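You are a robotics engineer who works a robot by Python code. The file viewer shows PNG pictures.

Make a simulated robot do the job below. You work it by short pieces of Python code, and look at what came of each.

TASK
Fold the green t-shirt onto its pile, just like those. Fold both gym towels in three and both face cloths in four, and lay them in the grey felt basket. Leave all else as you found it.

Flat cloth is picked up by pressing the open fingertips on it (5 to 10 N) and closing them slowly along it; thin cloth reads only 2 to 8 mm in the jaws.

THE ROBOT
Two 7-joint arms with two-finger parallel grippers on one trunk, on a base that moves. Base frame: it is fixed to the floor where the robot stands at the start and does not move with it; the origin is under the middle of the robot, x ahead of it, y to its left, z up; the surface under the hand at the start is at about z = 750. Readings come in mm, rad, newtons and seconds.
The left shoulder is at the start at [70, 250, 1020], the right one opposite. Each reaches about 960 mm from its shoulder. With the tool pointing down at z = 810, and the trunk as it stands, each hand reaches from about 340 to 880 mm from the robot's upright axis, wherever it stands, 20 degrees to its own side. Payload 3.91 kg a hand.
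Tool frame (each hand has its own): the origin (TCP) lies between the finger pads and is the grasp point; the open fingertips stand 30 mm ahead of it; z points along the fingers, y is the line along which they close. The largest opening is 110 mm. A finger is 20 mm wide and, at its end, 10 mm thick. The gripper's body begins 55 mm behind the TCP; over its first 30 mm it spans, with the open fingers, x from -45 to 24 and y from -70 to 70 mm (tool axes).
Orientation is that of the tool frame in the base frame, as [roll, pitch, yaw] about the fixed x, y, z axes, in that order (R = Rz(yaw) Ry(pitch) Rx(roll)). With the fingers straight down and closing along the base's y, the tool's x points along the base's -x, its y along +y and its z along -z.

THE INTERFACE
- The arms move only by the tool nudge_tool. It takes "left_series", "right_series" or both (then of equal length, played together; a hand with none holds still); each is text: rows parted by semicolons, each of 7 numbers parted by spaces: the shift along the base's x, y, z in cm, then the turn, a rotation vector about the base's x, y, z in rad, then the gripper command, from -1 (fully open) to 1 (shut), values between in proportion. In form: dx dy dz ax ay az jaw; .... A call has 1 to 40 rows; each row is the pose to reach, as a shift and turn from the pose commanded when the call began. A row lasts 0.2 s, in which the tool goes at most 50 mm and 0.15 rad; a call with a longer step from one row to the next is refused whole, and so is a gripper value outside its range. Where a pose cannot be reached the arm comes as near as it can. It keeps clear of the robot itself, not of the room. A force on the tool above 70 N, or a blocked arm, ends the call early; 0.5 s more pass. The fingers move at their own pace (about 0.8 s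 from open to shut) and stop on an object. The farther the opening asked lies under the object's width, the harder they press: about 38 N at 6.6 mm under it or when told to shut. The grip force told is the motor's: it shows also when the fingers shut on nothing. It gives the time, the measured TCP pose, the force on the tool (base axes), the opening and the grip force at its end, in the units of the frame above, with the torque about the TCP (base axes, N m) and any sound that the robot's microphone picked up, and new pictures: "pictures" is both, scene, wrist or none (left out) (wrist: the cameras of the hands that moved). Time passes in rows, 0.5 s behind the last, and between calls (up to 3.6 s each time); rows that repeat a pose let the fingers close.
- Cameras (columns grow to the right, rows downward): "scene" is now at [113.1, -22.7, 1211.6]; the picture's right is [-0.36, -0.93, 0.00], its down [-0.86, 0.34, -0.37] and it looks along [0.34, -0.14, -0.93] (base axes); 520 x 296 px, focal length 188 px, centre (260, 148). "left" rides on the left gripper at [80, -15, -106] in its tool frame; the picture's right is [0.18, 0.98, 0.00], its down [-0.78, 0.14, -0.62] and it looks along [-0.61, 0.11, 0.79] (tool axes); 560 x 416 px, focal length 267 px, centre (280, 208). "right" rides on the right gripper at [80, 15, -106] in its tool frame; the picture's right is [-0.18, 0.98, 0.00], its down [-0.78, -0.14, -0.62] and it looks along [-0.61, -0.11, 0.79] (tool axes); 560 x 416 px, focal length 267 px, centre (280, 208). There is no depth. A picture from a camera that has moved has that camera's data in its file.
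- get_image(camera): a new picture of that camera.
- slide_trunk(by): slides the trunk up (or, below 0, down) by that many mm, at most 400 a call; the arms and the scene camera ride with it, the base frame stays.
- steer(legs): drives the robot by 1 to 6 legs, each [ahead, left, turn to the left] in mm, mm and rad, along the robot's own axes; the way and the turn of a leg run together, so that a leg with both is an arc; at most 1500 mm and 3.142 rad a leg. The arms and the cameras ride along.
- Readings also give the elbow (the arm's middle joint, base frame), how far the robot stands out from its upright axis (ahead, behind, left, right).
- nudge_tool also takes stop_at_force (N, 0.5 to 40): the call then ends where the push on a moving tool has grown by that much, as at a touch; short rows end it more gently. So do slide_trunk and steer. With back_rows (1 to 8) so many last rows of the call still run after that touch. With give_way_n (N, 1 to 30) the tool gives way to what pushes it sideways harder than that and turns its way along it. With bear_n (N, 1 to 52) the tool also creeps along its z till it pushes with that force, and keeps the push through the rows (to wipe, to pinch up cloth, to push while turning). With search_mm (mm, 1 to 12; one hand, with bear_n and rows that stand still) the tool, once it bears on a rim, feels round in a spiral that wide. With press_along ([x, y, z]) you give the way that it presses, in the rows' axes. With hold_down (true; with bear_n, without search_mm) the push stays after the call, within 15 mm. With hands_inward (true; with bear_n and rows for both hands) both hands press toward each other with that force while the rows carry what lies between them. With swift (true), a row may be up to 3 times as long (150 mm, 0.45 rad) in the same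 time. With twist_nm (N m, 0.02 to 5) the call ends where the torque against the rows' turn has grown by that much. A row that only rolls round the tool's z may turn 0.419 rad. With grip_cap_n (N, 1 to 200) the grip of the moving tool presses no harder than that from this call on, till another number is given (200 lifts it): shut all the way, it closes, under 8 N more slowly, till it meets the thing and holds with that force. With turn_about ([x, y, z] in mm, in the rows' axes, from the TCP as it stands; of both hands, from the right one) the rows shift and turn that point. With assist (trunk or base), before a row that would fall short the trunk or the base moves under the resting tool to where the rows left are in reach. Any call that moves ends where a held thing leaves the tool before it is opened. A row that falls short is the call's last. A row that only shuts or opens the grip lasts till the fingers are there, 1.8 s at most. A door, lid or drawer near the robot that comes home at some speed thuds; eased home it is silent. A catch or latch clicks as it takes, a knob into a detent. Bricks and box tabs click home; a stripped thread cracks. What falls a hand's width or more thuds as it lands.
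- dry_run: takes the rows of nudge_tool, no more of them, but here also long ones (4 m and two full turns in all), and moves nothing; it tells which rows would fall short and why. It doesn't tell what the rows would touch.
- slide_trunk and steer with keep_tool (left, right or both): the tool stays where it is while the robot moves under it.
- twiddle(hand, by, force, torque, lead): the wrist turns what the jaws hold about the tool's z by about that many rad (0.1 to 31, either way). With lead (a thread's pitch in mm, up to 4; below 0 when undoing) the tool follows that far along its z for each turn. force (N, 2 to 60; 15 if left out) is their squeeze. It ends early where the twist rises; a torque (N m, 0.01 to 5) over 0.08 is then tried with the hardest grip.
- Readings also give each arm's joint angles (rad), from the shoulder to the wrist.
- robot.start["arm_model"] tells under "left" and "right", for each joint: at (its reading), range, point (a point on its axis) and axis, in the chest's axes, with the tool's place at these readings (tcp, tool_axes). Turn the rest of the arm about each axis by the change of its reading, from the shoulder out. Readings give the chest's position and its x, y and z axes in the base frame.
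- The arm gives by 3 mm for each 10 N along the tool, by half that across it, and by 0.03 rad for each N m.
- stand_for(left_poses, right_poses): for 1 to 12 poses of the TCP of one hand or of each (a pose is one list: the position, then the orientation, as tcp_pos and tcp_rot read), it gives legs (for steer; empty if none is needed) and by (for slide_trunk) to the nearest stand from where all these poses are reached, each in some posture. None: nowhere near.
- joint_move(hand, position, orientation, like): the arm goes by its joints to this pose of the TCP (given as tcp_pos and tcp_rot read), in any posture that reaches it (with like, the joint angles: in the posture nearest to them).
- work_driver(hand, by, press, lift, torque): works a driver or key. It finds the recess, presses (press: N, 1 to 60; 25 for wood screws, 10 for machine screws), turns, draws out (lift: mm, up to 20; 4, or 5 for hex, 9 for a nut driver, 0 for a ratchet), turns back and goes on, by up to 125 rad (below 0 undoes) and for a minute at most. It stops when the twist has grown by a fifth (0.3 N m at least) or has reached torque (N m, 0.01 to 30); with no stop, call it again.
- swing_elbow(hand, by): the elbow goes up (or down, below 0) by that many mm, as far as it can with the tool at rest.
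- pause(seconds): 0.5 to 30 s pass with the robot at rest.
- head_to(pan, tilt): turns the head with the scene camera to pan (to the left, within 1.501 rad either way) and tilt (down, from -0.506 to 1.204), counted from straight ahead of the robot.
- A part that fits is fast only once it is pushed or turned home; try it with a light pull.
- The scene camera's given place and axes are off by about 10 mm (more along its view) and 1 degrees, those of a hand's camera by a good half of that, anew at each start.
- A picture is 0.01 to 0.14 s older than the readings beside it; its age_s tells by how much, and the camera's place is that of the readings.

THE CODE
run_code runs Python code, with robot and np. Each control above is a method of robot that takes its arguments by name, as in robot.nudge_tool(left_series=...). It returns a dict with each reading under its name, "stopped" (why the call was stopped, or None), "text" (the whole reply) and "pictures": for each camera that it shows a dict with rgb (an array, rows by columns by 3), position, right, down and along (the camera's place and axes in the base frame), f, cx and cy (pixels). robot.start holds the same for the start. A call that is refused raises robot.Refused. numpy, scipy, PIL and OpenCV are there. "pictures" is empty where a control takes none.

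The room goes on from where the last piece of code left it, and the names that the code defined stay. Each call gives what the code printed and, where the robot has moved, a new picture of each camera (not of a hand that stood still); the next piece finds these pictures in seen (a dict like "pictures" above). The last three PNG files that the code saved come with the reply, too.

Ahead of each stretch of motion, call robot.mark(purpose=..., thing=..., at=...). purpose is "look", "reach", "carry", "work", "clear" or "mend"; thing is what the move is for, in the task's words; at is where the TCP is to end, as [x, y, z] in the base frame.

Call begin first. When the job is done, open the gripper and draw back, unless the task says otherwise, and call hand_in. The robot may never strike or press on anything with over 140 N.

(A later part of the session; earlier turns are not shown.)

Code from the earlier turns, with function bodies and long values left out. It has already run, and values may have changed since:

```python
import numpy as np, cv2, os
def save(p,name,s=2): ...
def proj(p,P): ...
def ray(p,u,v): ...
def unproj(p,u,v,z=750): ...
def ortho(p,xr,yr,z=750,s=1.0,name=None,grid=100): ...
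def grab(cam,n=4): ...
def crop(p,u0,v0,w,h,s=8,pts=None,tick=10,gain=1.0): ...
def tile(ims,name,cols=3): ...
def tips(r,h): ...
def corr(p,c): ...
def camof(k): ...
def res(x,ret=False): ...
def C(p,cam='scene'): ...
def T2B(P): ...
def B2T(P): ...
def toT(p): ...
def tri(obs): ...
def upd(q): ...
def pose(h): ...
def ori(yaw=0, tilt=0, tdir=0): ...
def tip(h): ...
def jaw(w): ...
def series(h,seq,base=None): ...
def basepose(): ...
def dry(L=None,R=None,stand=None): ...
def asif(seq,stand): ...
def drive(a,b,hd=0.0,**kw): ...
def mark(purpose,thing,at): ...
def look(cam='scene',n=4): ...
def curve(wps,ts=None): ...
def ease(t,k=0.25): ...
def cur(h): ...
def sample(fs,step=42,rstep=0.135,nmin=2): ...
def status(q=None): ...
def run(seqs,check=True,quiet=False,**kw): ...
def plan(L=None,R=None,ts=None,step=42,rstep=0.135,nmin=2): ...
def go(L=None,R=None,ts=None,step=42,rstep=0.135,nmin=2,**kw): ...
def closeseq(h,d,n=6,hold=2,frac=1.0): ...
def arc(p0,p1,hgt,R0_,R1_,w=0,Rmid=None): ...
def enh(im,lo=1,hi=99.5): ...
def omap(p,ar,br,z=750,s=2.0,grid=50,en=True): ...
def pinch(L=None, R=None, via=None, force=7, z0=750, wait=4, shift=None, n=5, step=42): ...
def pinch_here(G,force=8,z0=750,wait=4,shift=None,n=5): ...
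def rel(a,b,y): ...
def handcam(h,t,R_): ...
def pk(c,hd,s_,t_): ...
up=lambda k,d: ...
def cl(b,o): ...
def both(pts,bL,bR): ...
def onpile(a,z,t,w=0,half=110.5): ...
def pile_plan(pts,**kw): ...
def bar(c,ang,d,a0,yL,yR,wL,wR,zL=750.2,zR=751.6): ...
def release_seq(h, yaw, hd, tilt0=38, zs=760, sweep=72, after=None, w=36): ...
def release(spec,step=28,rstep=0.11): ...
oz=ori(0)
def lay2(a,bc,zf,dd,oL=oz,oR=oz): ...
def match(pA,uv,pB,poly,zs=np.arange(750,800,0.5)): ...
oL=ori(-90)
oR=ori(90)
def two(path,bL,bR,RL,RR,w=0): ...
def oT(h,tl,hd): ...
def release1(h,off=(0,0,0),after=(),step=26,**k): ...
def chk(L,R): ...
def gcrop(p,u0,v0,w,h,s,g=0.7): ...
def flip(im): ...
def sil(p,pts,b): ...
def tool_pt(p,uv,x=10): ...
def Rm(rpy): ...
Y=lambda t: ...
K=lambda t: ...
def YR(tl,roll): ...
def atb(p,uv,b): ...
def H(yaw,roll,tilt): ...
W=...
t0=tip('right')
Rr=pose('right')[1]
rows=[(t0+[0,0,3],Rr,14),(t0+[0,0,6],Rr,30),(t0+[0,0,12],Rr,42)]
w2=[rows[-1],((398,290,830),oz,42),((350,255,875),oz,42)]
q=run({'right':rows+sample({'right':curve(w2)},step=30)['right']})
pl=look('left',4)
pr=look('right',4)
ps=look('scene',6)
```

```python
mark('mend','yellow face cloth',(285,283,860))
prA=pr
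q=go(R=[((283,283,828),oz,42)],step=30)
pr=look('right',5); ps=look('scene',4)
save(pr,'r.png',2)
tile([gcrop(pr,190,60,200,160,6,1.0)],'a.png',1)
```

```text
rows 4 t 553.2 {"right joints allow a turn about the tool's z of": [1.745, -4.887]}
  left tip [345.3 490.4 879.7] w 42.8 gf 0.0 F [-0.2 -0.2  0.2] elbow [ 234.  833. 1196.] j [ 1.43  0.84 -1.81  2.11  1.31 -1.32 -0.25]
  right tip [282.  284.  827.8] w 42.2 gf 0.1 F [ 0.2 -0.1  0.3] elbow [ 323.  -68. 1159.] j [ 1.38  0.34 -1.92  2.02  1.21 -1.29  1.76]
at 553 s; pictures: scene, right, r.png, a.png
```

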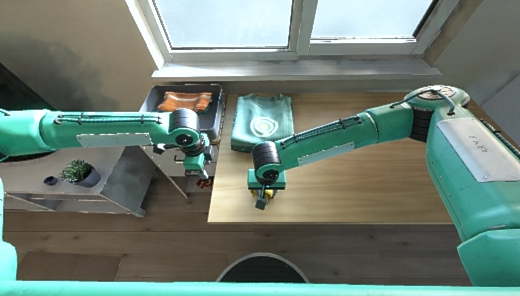

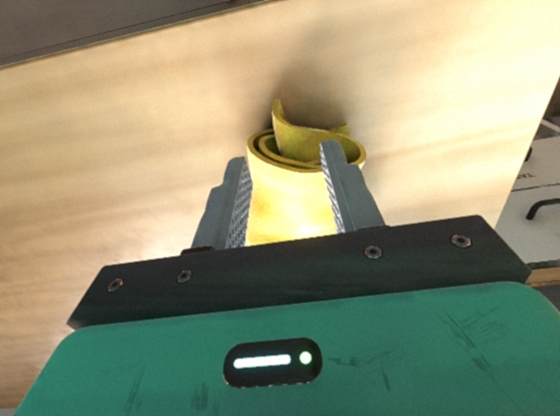

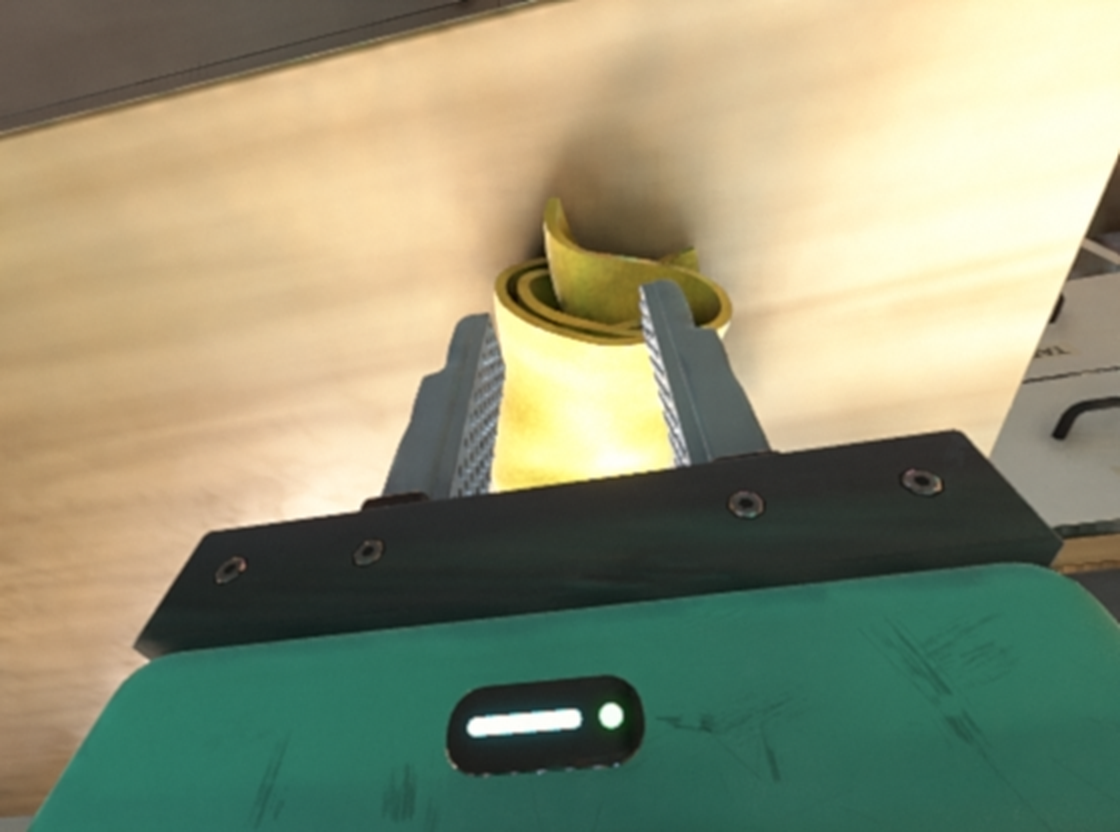

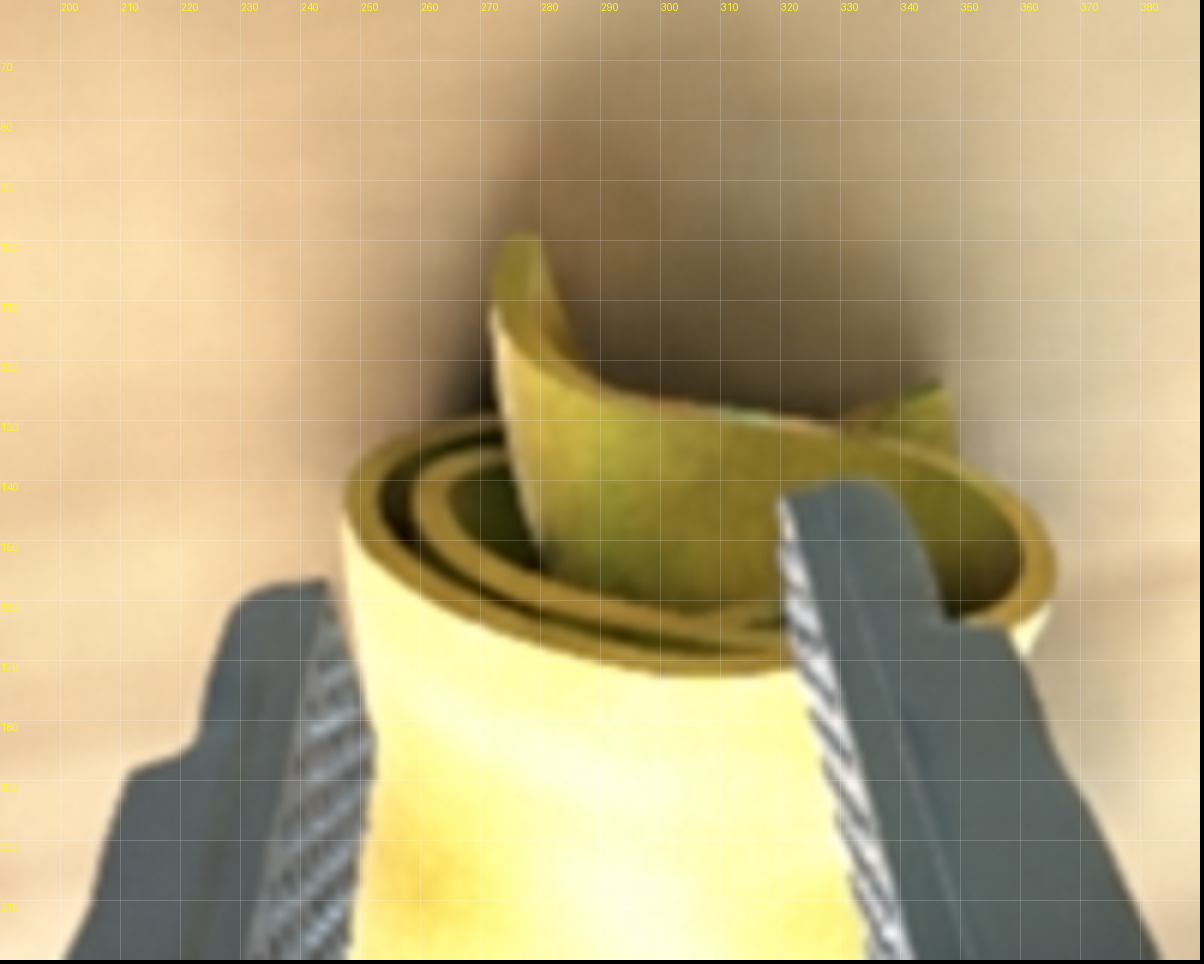

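```python
for uv in [(277,99),(273,112),(285,121),(247,143),(347,124)]: print(uv,[np.round(unproj(pr,*uv,z)).tolist() for z in (753,765,778)])
print(tri([(pr,(347,124)),(prA,(372,13))]))
mark('mend','yellow face cloth',(281,284,782))
q=go(R=[((280,285,790),oz,30),((281,285,762),oz,30)],step=22,quiet=True)
pr=look('right',3); status()
tile([gcrop(pr,190,60,200,160,6,1.0)],'a.png',1)
```

```text
(277, 99) [[266.0, 281.0, 753.0], [263.0, 282.0, 765.0], [259.0, 283.0, 778.0]]
(273, 112) [[275.0, 276.0, 753.0], [272.0, 277.0, 765.0], [267.0, 278.0, 778.0]]
(285, 121) [[284.0, 284.0, 753.0], [280.0, 285.0, 765.0], [275.0, 286.0, 778.0]]
(247, 143) [[297.0, 249.0, 753.0], [292.0, 252.0, 765.0], [286.0, 254.0, 778.0]]
(347, 124) [[296.0, 333.0, 753.0], [291.0, 331.0, 765.0], [286.0, 329.0, 778.0]]
(array([297.911, 334.332, 749.171]), [[0.4, 0.1], [-0.4, -0.1]])
  left tip [345.3 490.4 879.8] w 42.8 gf 0.1 F [-0.3 -0.2  0.3] elbow [ 234.  833. 1196.] j [ 1.44  0.84 -1.81  2.11  1.31 -1.32 -0.25]
  right tip [280.5 284.7 761.7] w 29.9 gf 0.1 F [-0.1  0.1  0.2] elbow [ 315.  -59. 1120.] j [ 1.28  0.31 -1.98  1.91  1.12 -1.22  1.73]
at 555 s; pictures: scene, right, a.png
```

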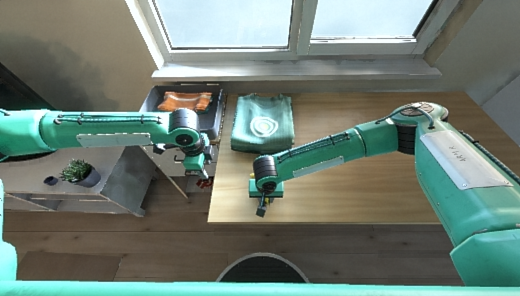

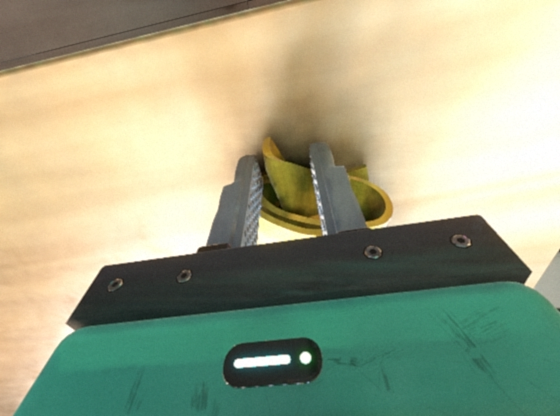

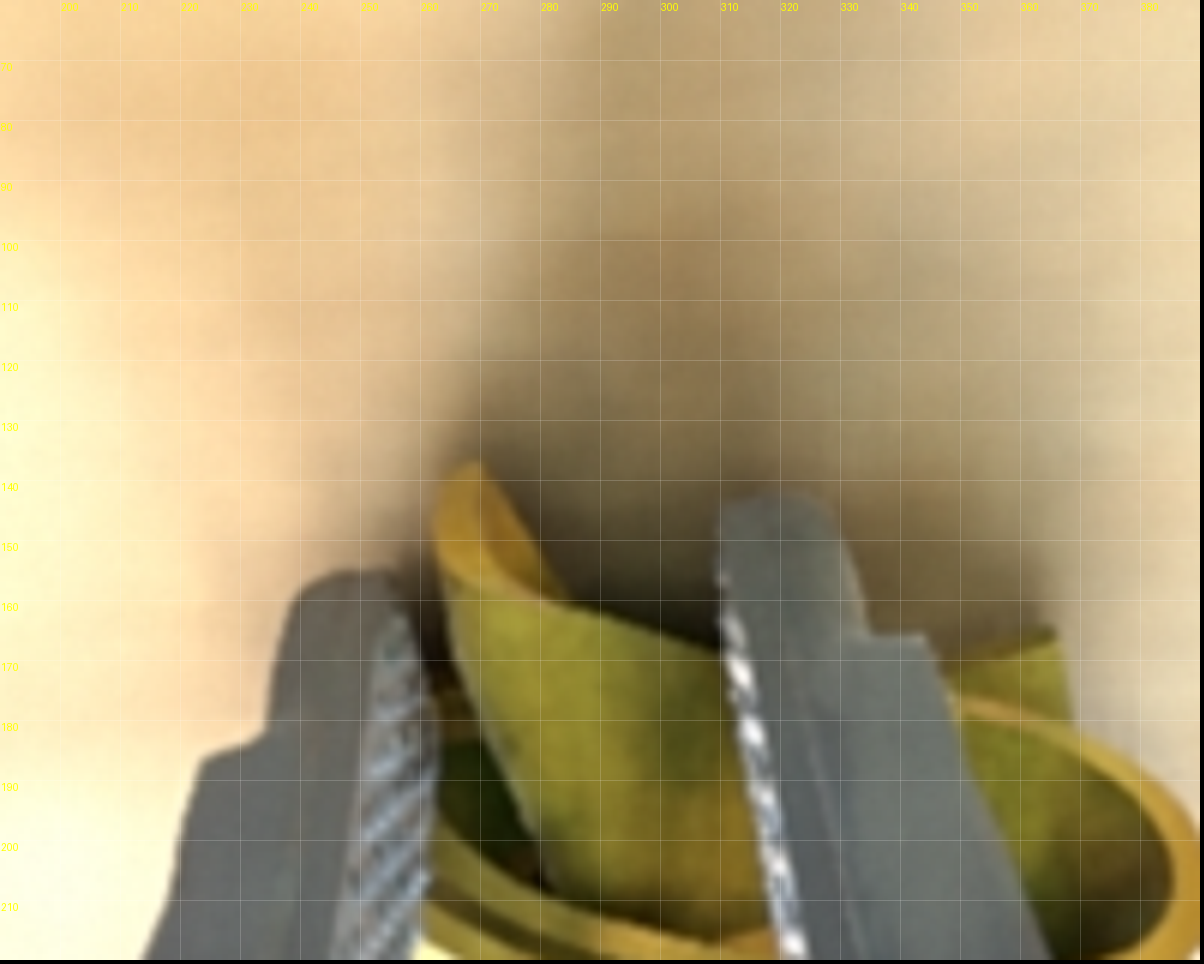

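```python
q=pinch_here({'right':(283,285,oz,30)},force=4,z0=751,wait=2,n=3)
pr=look('right',3)
tile([gcrop(pr,190,60,200,160,6,1.0)],'a.png',1)
```

```text
rows 9 t 557.7 {'left_mean force': [-0.18, -0.2, 0.18], 'right_mean force': [-0.29, 0.31, 4.14], "right joints allow a turn about the tool's z of": [2.443, -4.887]}
  left tip [345.2 490.4 879.7] w 42.8 gf 0.1 F [-0.3  0.   0.2] elbow [ 234.  832. 1195.] j [ 1.43  0.84 -1.81  2.11  1.31 -1.32 -0.25]
  right tip [284.2 284.6 751.5] w 4.4 gf 38.2 F [-0.3  0.7  2.8] elbow [ 312.  -58. 1113.] j [ 1.26  0.31 -1.99  1.89  1.09 -1.21  1.73]
at 558 s; pictures: scene, right, a.png
```

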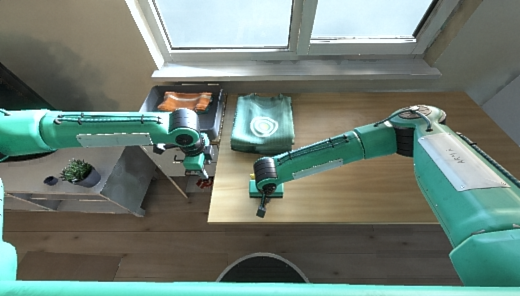

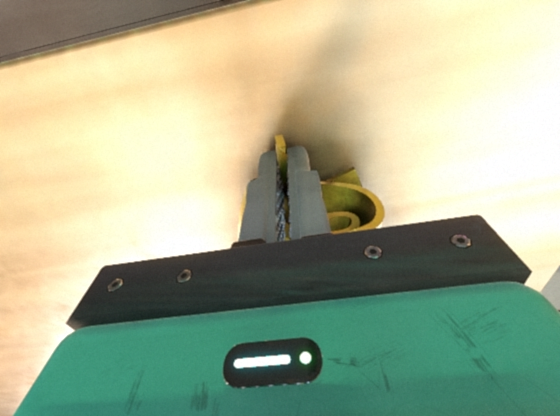

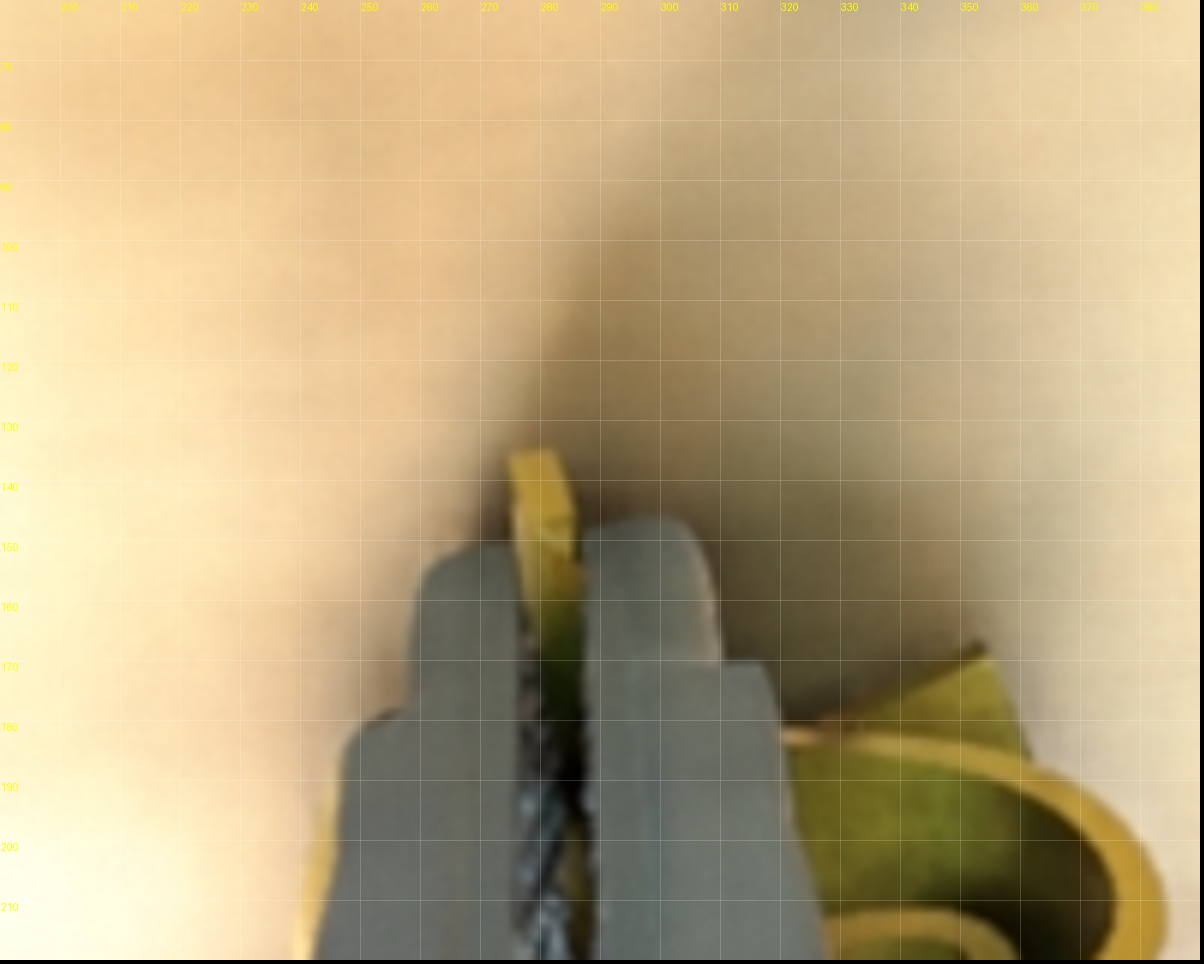

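```python
W=[((292,275,830),oz,0),((330,230,980),ori(0,8,0),0),((360,200,1135),ori(0,15,0),0)]
t=dry(None,W)['text']; print(t)
mark('mend','yellow face cloth',(352,200,1164))
q=go(R=W,step=40)
pl=look('left',3); pr=look('right',3); ps=look('scene',4)
save(pr,'r.png',2); save(ps,'s.png',3)
```

```text
every row is in reach
rows 14 t 560.9 {"right joints allow a turn about the tool's z of": [1.396, -4.538]}
  left tip [345.2 489.8 879.5] w 42.8 gf 0.0 F [ 0.2  0.  -0.2] elbow [ 234.  832. 1196.] j [ 1.43  0.84 -1.81  2.11  1.31 -1.32 -0.25]
  right tip [ 359.6  200.  1133.7] w 4.4 gf 38.0 F [ 0.1  0.3 -0.3] elbow [ 266. -170. 1344.] j [ 1.89  0.62 -1.59  2.17  1.62 -1.56  1.53]
at 562 s; pictures: scene, right, r.png, s.png
```

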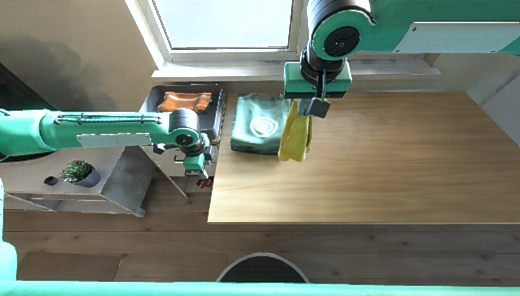

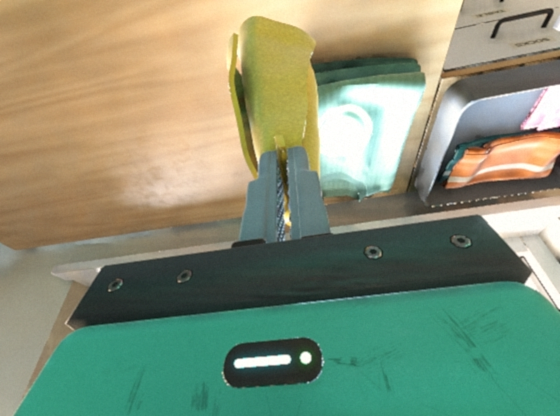

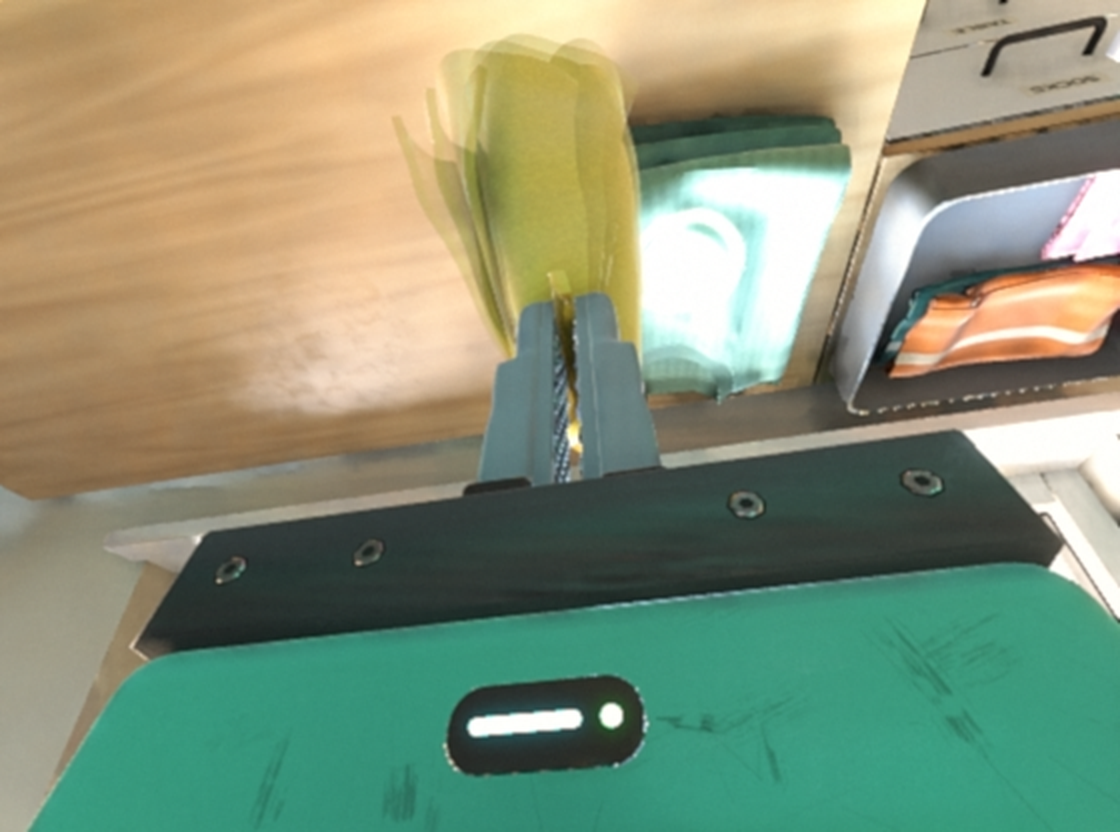

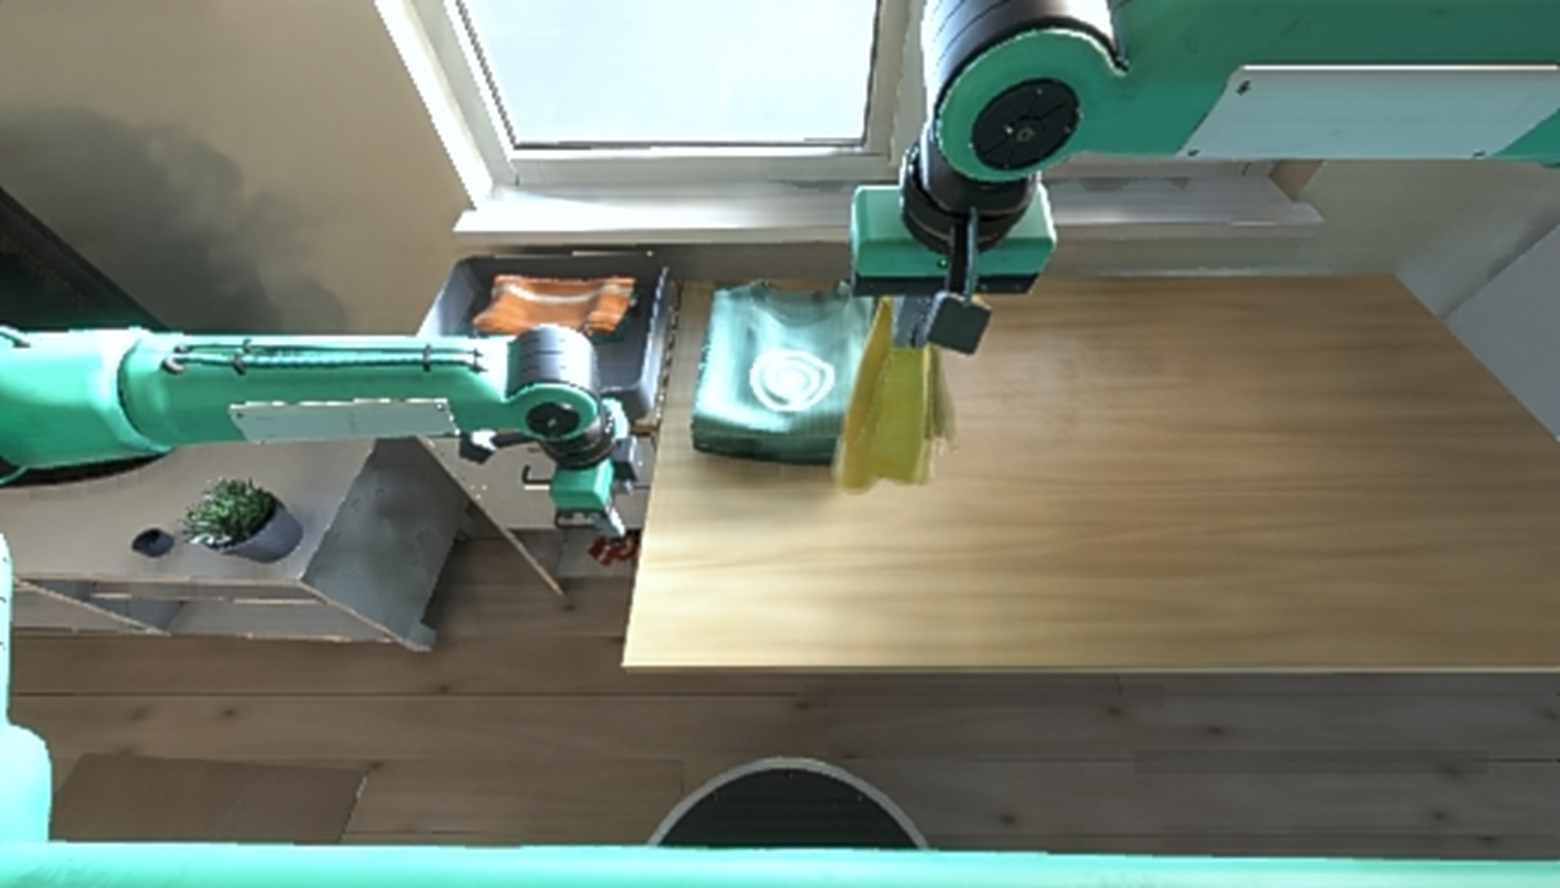

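```python
pr=look('right',2); ps=look('scene',3)
tile([gcrop(pr,200,0,150,200,5,0.8),gcrop(ps,265,90,60,80,12,0.8)],'a.png',2)
print(ps['position'],pr['position'])
```

```text
[  30.829  298.007 1446.525] [ 252.749  210.67  1248.789]
at 567 s; pictures: a.png
```

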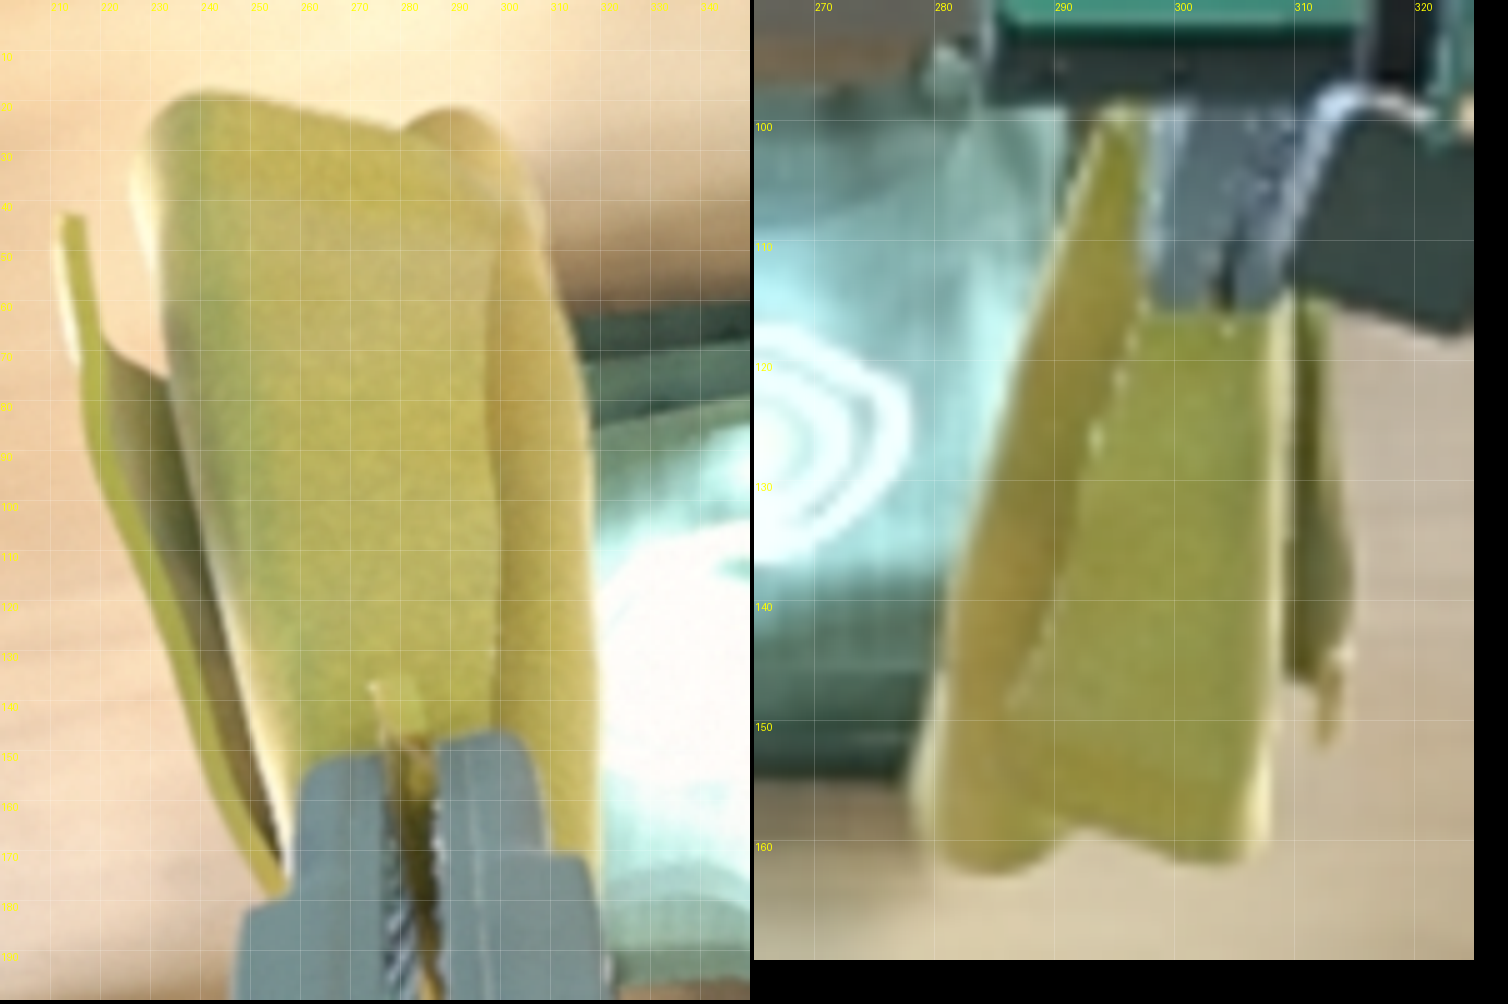

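```python
for a_,b_ in [((240,18),(305,162)),((290,21),(284,163)),((214,43),(312.7,152)),((279,26),(292,158.5))]: print(tri([(pr,a_),(ps,b_)]))
```

```text
(array([336.894, 167.02 , 946.47 ]), [[-3.2, -0.7], [-1.0, -0.3]])
(array([371.921, 219.201, 880.201]), [[1.1, 0.5], [0.3, 0.2]])
(array([ 335.553,  151.448, 1001.224]), [[0.9, -0.0], [0.2, 0.0]])
(array([352.201, 203.854, 942.934]), [[-1.6, -0.7], [-0.5, -0.3]])
at 567 s; pictures: none, as the robot has not moved
```

```python
mark('look','yellow face cloth',(360,470,1090))
q=go(L=[((365,450,1070),ori(-90,50,-90),105)],step=40)
pl=look('left',3)
save(pl,'l.png',2); print(pl['position'])
```

```text
rows 9 t 569.3 {"left joints allow a turn about the tool's z of": [2.269, -4.363]}
  left tip [ 365.5  451.4 1070.1] w 103.4 gf 0.0 F [-0.5 -0.   0.5] elbow [ 131.  908. 1212.] j [ 1.39  1.16 -1.43  2.11  2.09 -0.91 -0.82]
  right tip [ 359.7  200.  1134. ] w 4.4 gf 37.7 F [-0.1  0.  -0.5] elbow [ 267. -170. 1345.] j [ 1.88  0.62 -1.59  2.17  1.62 -1.55  1.53]
[ 349.05   598.703 1099.001]
at 569 s; pictures: scene, left, l.png
```

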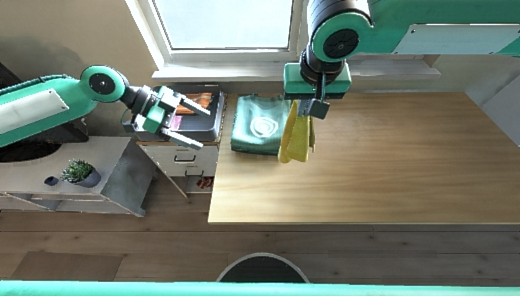

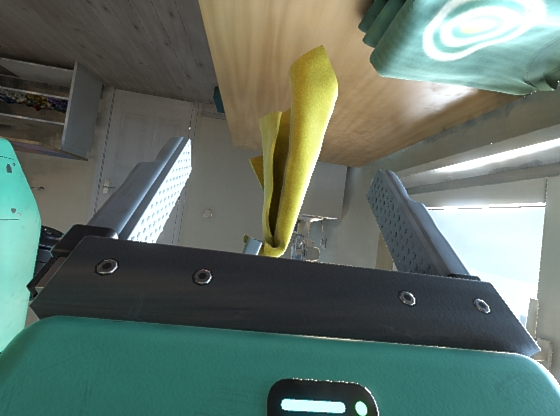

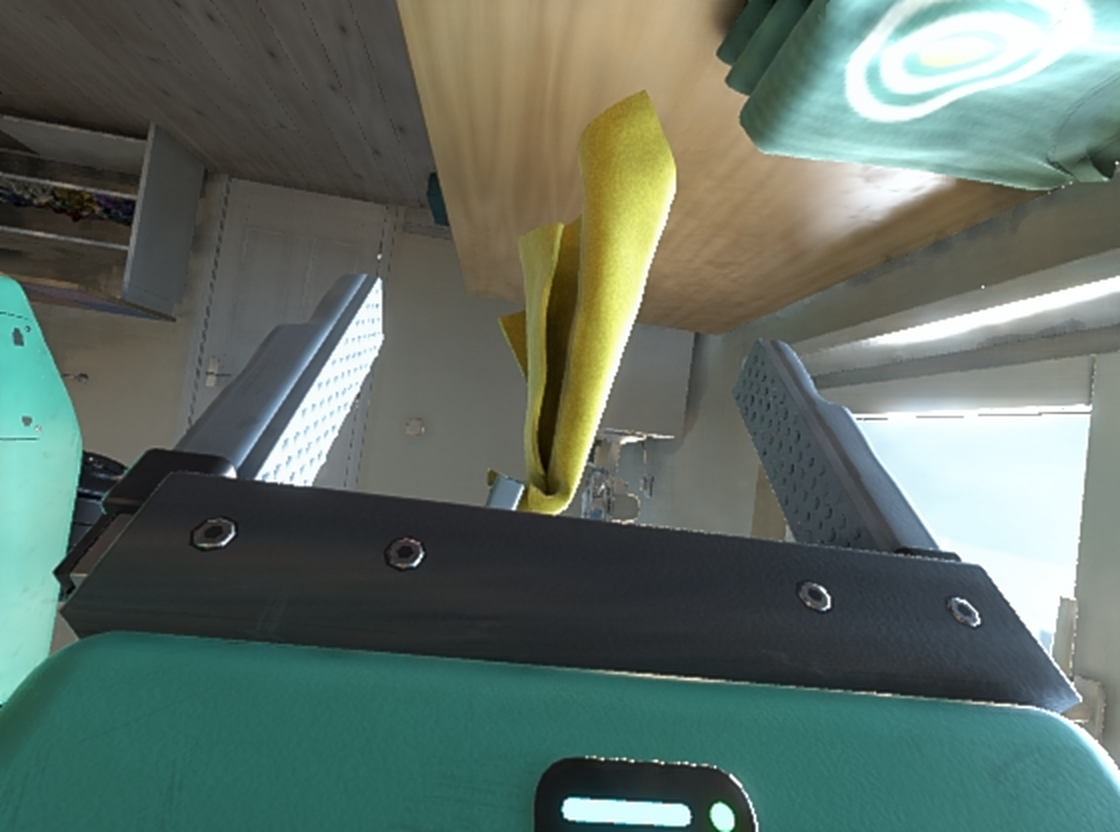

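```python
pl=look('left',6); pr=look('right',3); ps=look('scene',4)
im=gcrop(pl,230,35,120,230,5,0.7)
tile([im,gcrop(pr,200,0,150,230,5,0.7),gcrop(ps,265,85,60,90,12,0.7)],'a.png',3)
```

```text
at 569 s; pictures: none, as the robot has not moved
```

```python
tile([gcrop(pl,230,35,120,230,4,0.7),gcrop(pr,200,0,130,230,4,0.7),gcrop(ps,268,85,52,90,10,0.7)],'z.png',3)
```

```text
at 569 s; pictures: z.png
```

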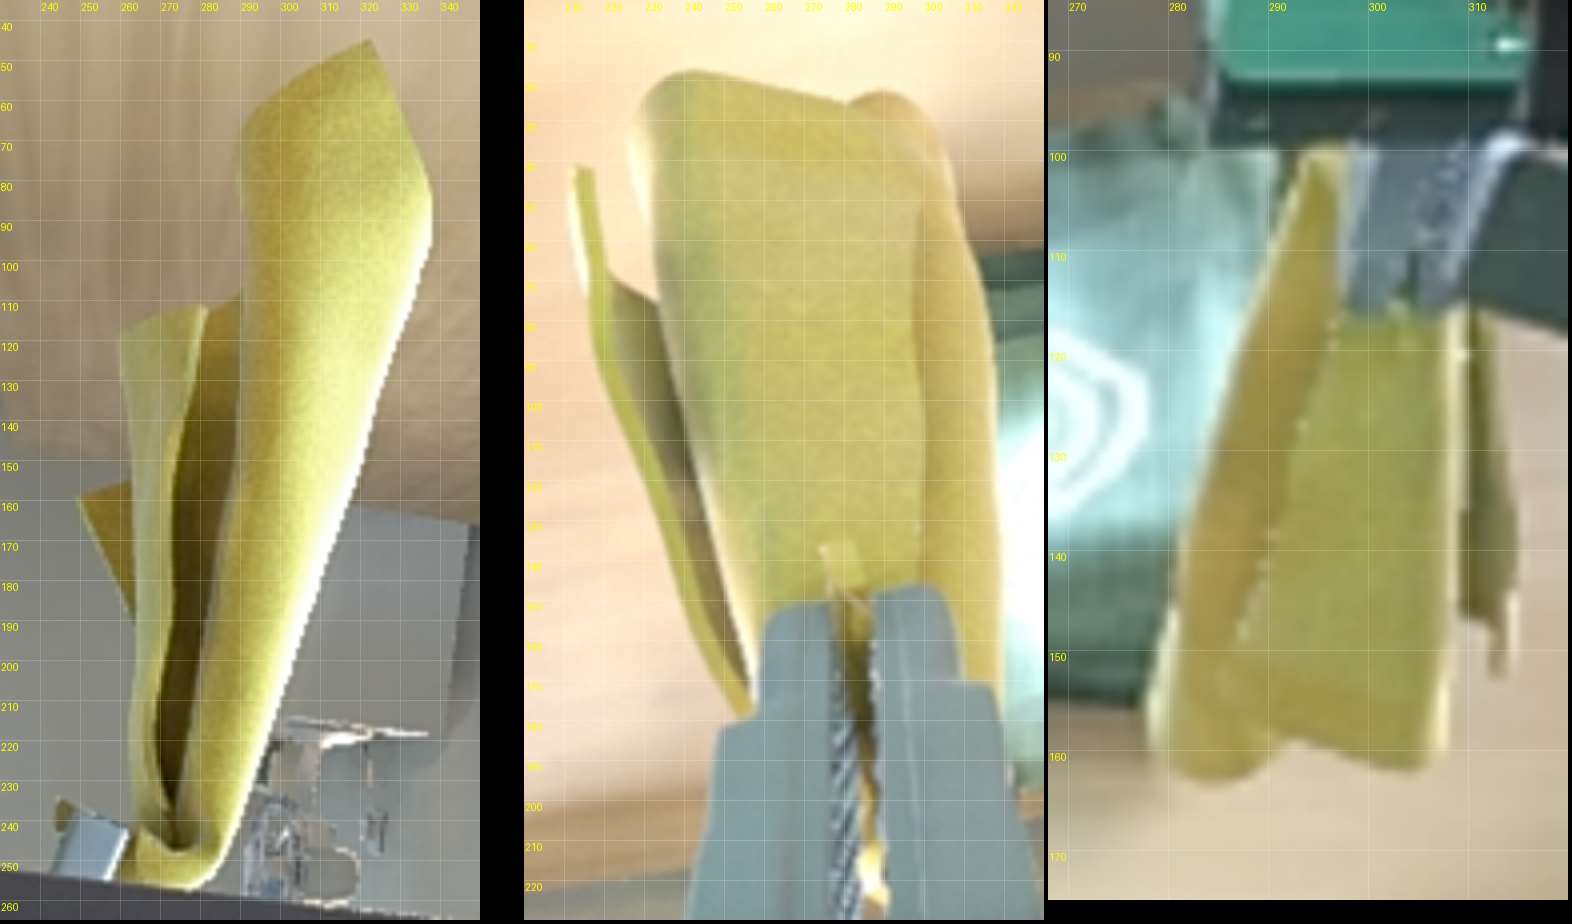

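```python
mark('mend','yellow face cloth',(345,415,815))
W=[((350,150,1085),ori(50,8,0),0),((345,125,1030),ori(90),0),((345,190,975),oR,0),((345,300,880),oR,0),((345,420,790),oR,0)]
Lw=[((350,640,930),oL,42)]
q=go(L=Lw,R=W,step=34,rstep=0.14)
pl=look('left',3); pr=look('right',3); ps=look('scene',4)
save(pr,'r.png',2)
tile([omap(p,(200,480),(110,470),z=756,s=1.7) for p in (ps,pr)],'m.png',2)
```

```text
rows 34 t 576.4 {"left joints allow a turn about the tool's z of": [2.269, -3.665], "right joints allow a turn about the tool's z of": [3.491, -2.967]}
  left tip [349.2 639.2 929.6] w 42.2 gf 0.1 F [ 0.4 -0.4 -0.3] elbow [ 111.  918. 1220.] j [ 1.46  1.22 -1.7   2.13  1.41 -1.4  -0.64]
  right tip [344.1 420.7 789. ] w 4.4 gf 38.3 F [-0.1 -0.3  0. ] elbow [ 329.   62. 1117.] j [ 1.28  0.01 -1.84  1.53  1.27 -1.29  0.02]
at 577 s; pictures: scene, right, left, r.png, m.png
```

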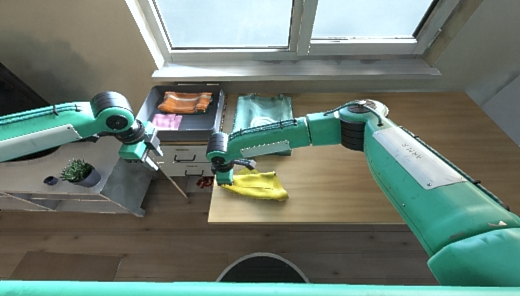

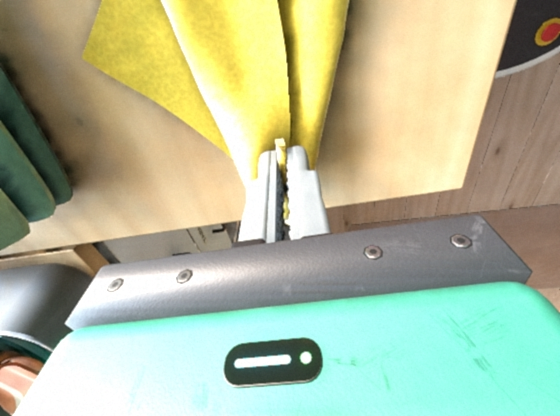

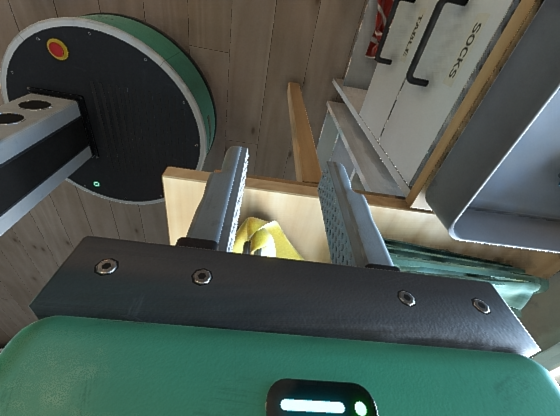

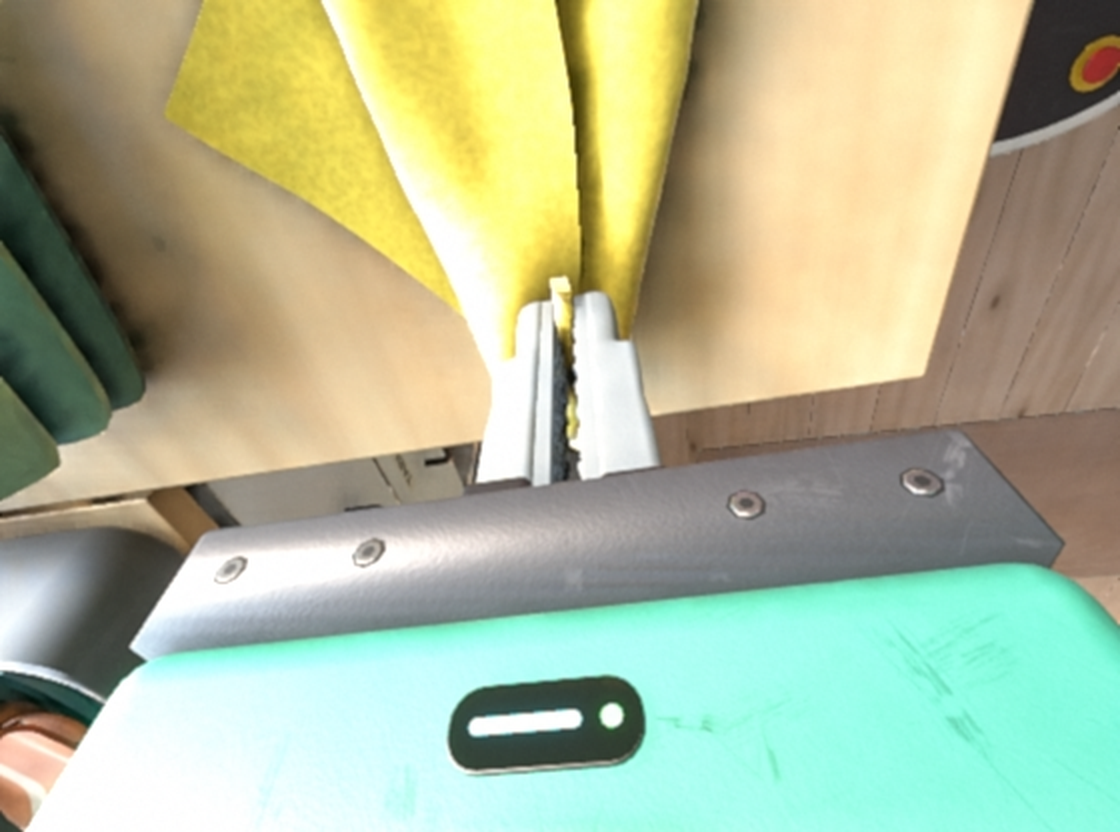

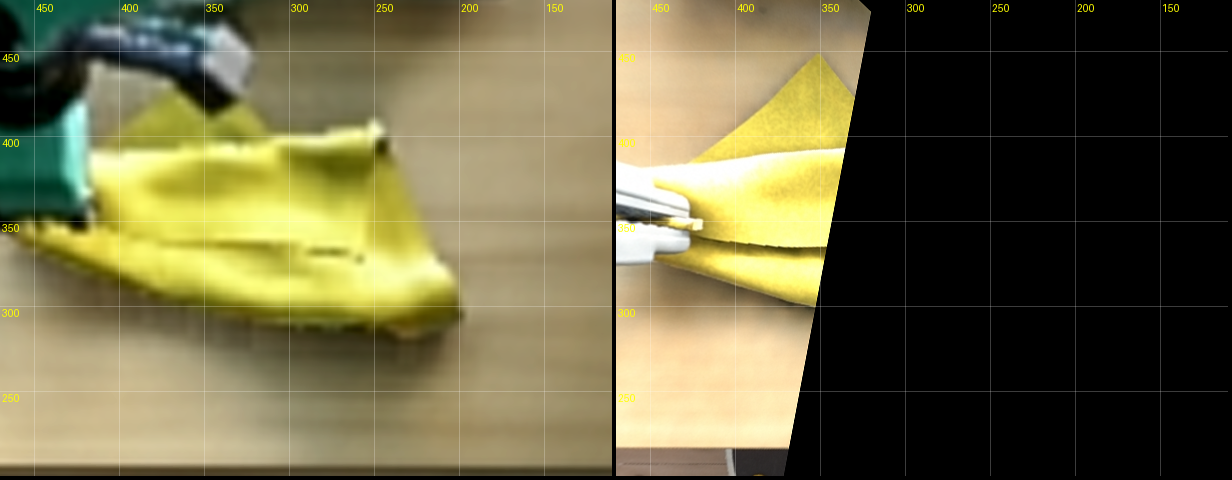

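```python
mark('mend','yellow face cloth',(350,250,900))
t0=tip('right')
rows=[(t0+[0,-4,-6],oR,0),(t0+[0,-10,-8],oR,20),(t0+[0,-14,0],oR,40)]
w2=[rows[-1],((346,370,845),oR,60),((350,262,875),oR,100)]
sr=rows+sample({'right':curve(w2)},step=32)['right']
fl=curve([cur('left'),((365,470,880),oL,100)]); n=len(sr)
sl=[fl(ease(max(0,(i-3))/(n-4))) for i in range(n)]
q=run({'left':sl,'right':sr})
pl=look('left',4); pr=look('right',4); ps=look('scene',6)
save(pr,'r.png',2); save(pl,'l.png',2)
tile([omap(p,(240,480),(170,490),z=758,s=1.9) for p in (ps,pl,pr)],'m.png',3)
```

```text
rows 11 t 579.3 {"left joints allow a turn about the tool's z of": [2.793, -3.316], "right joints allow a turn about the tool's z of": [3.142, -2.967]}
  left tip [365.5 469.6 880.1] w 100.3 gf 0.1 F [-0.3 -0.3  0.2] elbow [ 250.  813. 1177.] j [ 1.37  0.78 -1.72  2.04  1.31 -1.39 -0.26]
  right tip [350.5 261.8 875.8] w 100.3 gf 0.0 F [-0.3  0.   0.5] elbow [ 317.  -97. 1184.] j [ 1.44  0.42 -1.8   1.93  1.35 -1.35 -0.03]
at 579 s; pictures: scene, right, left, r.png, l.png, m.png
```

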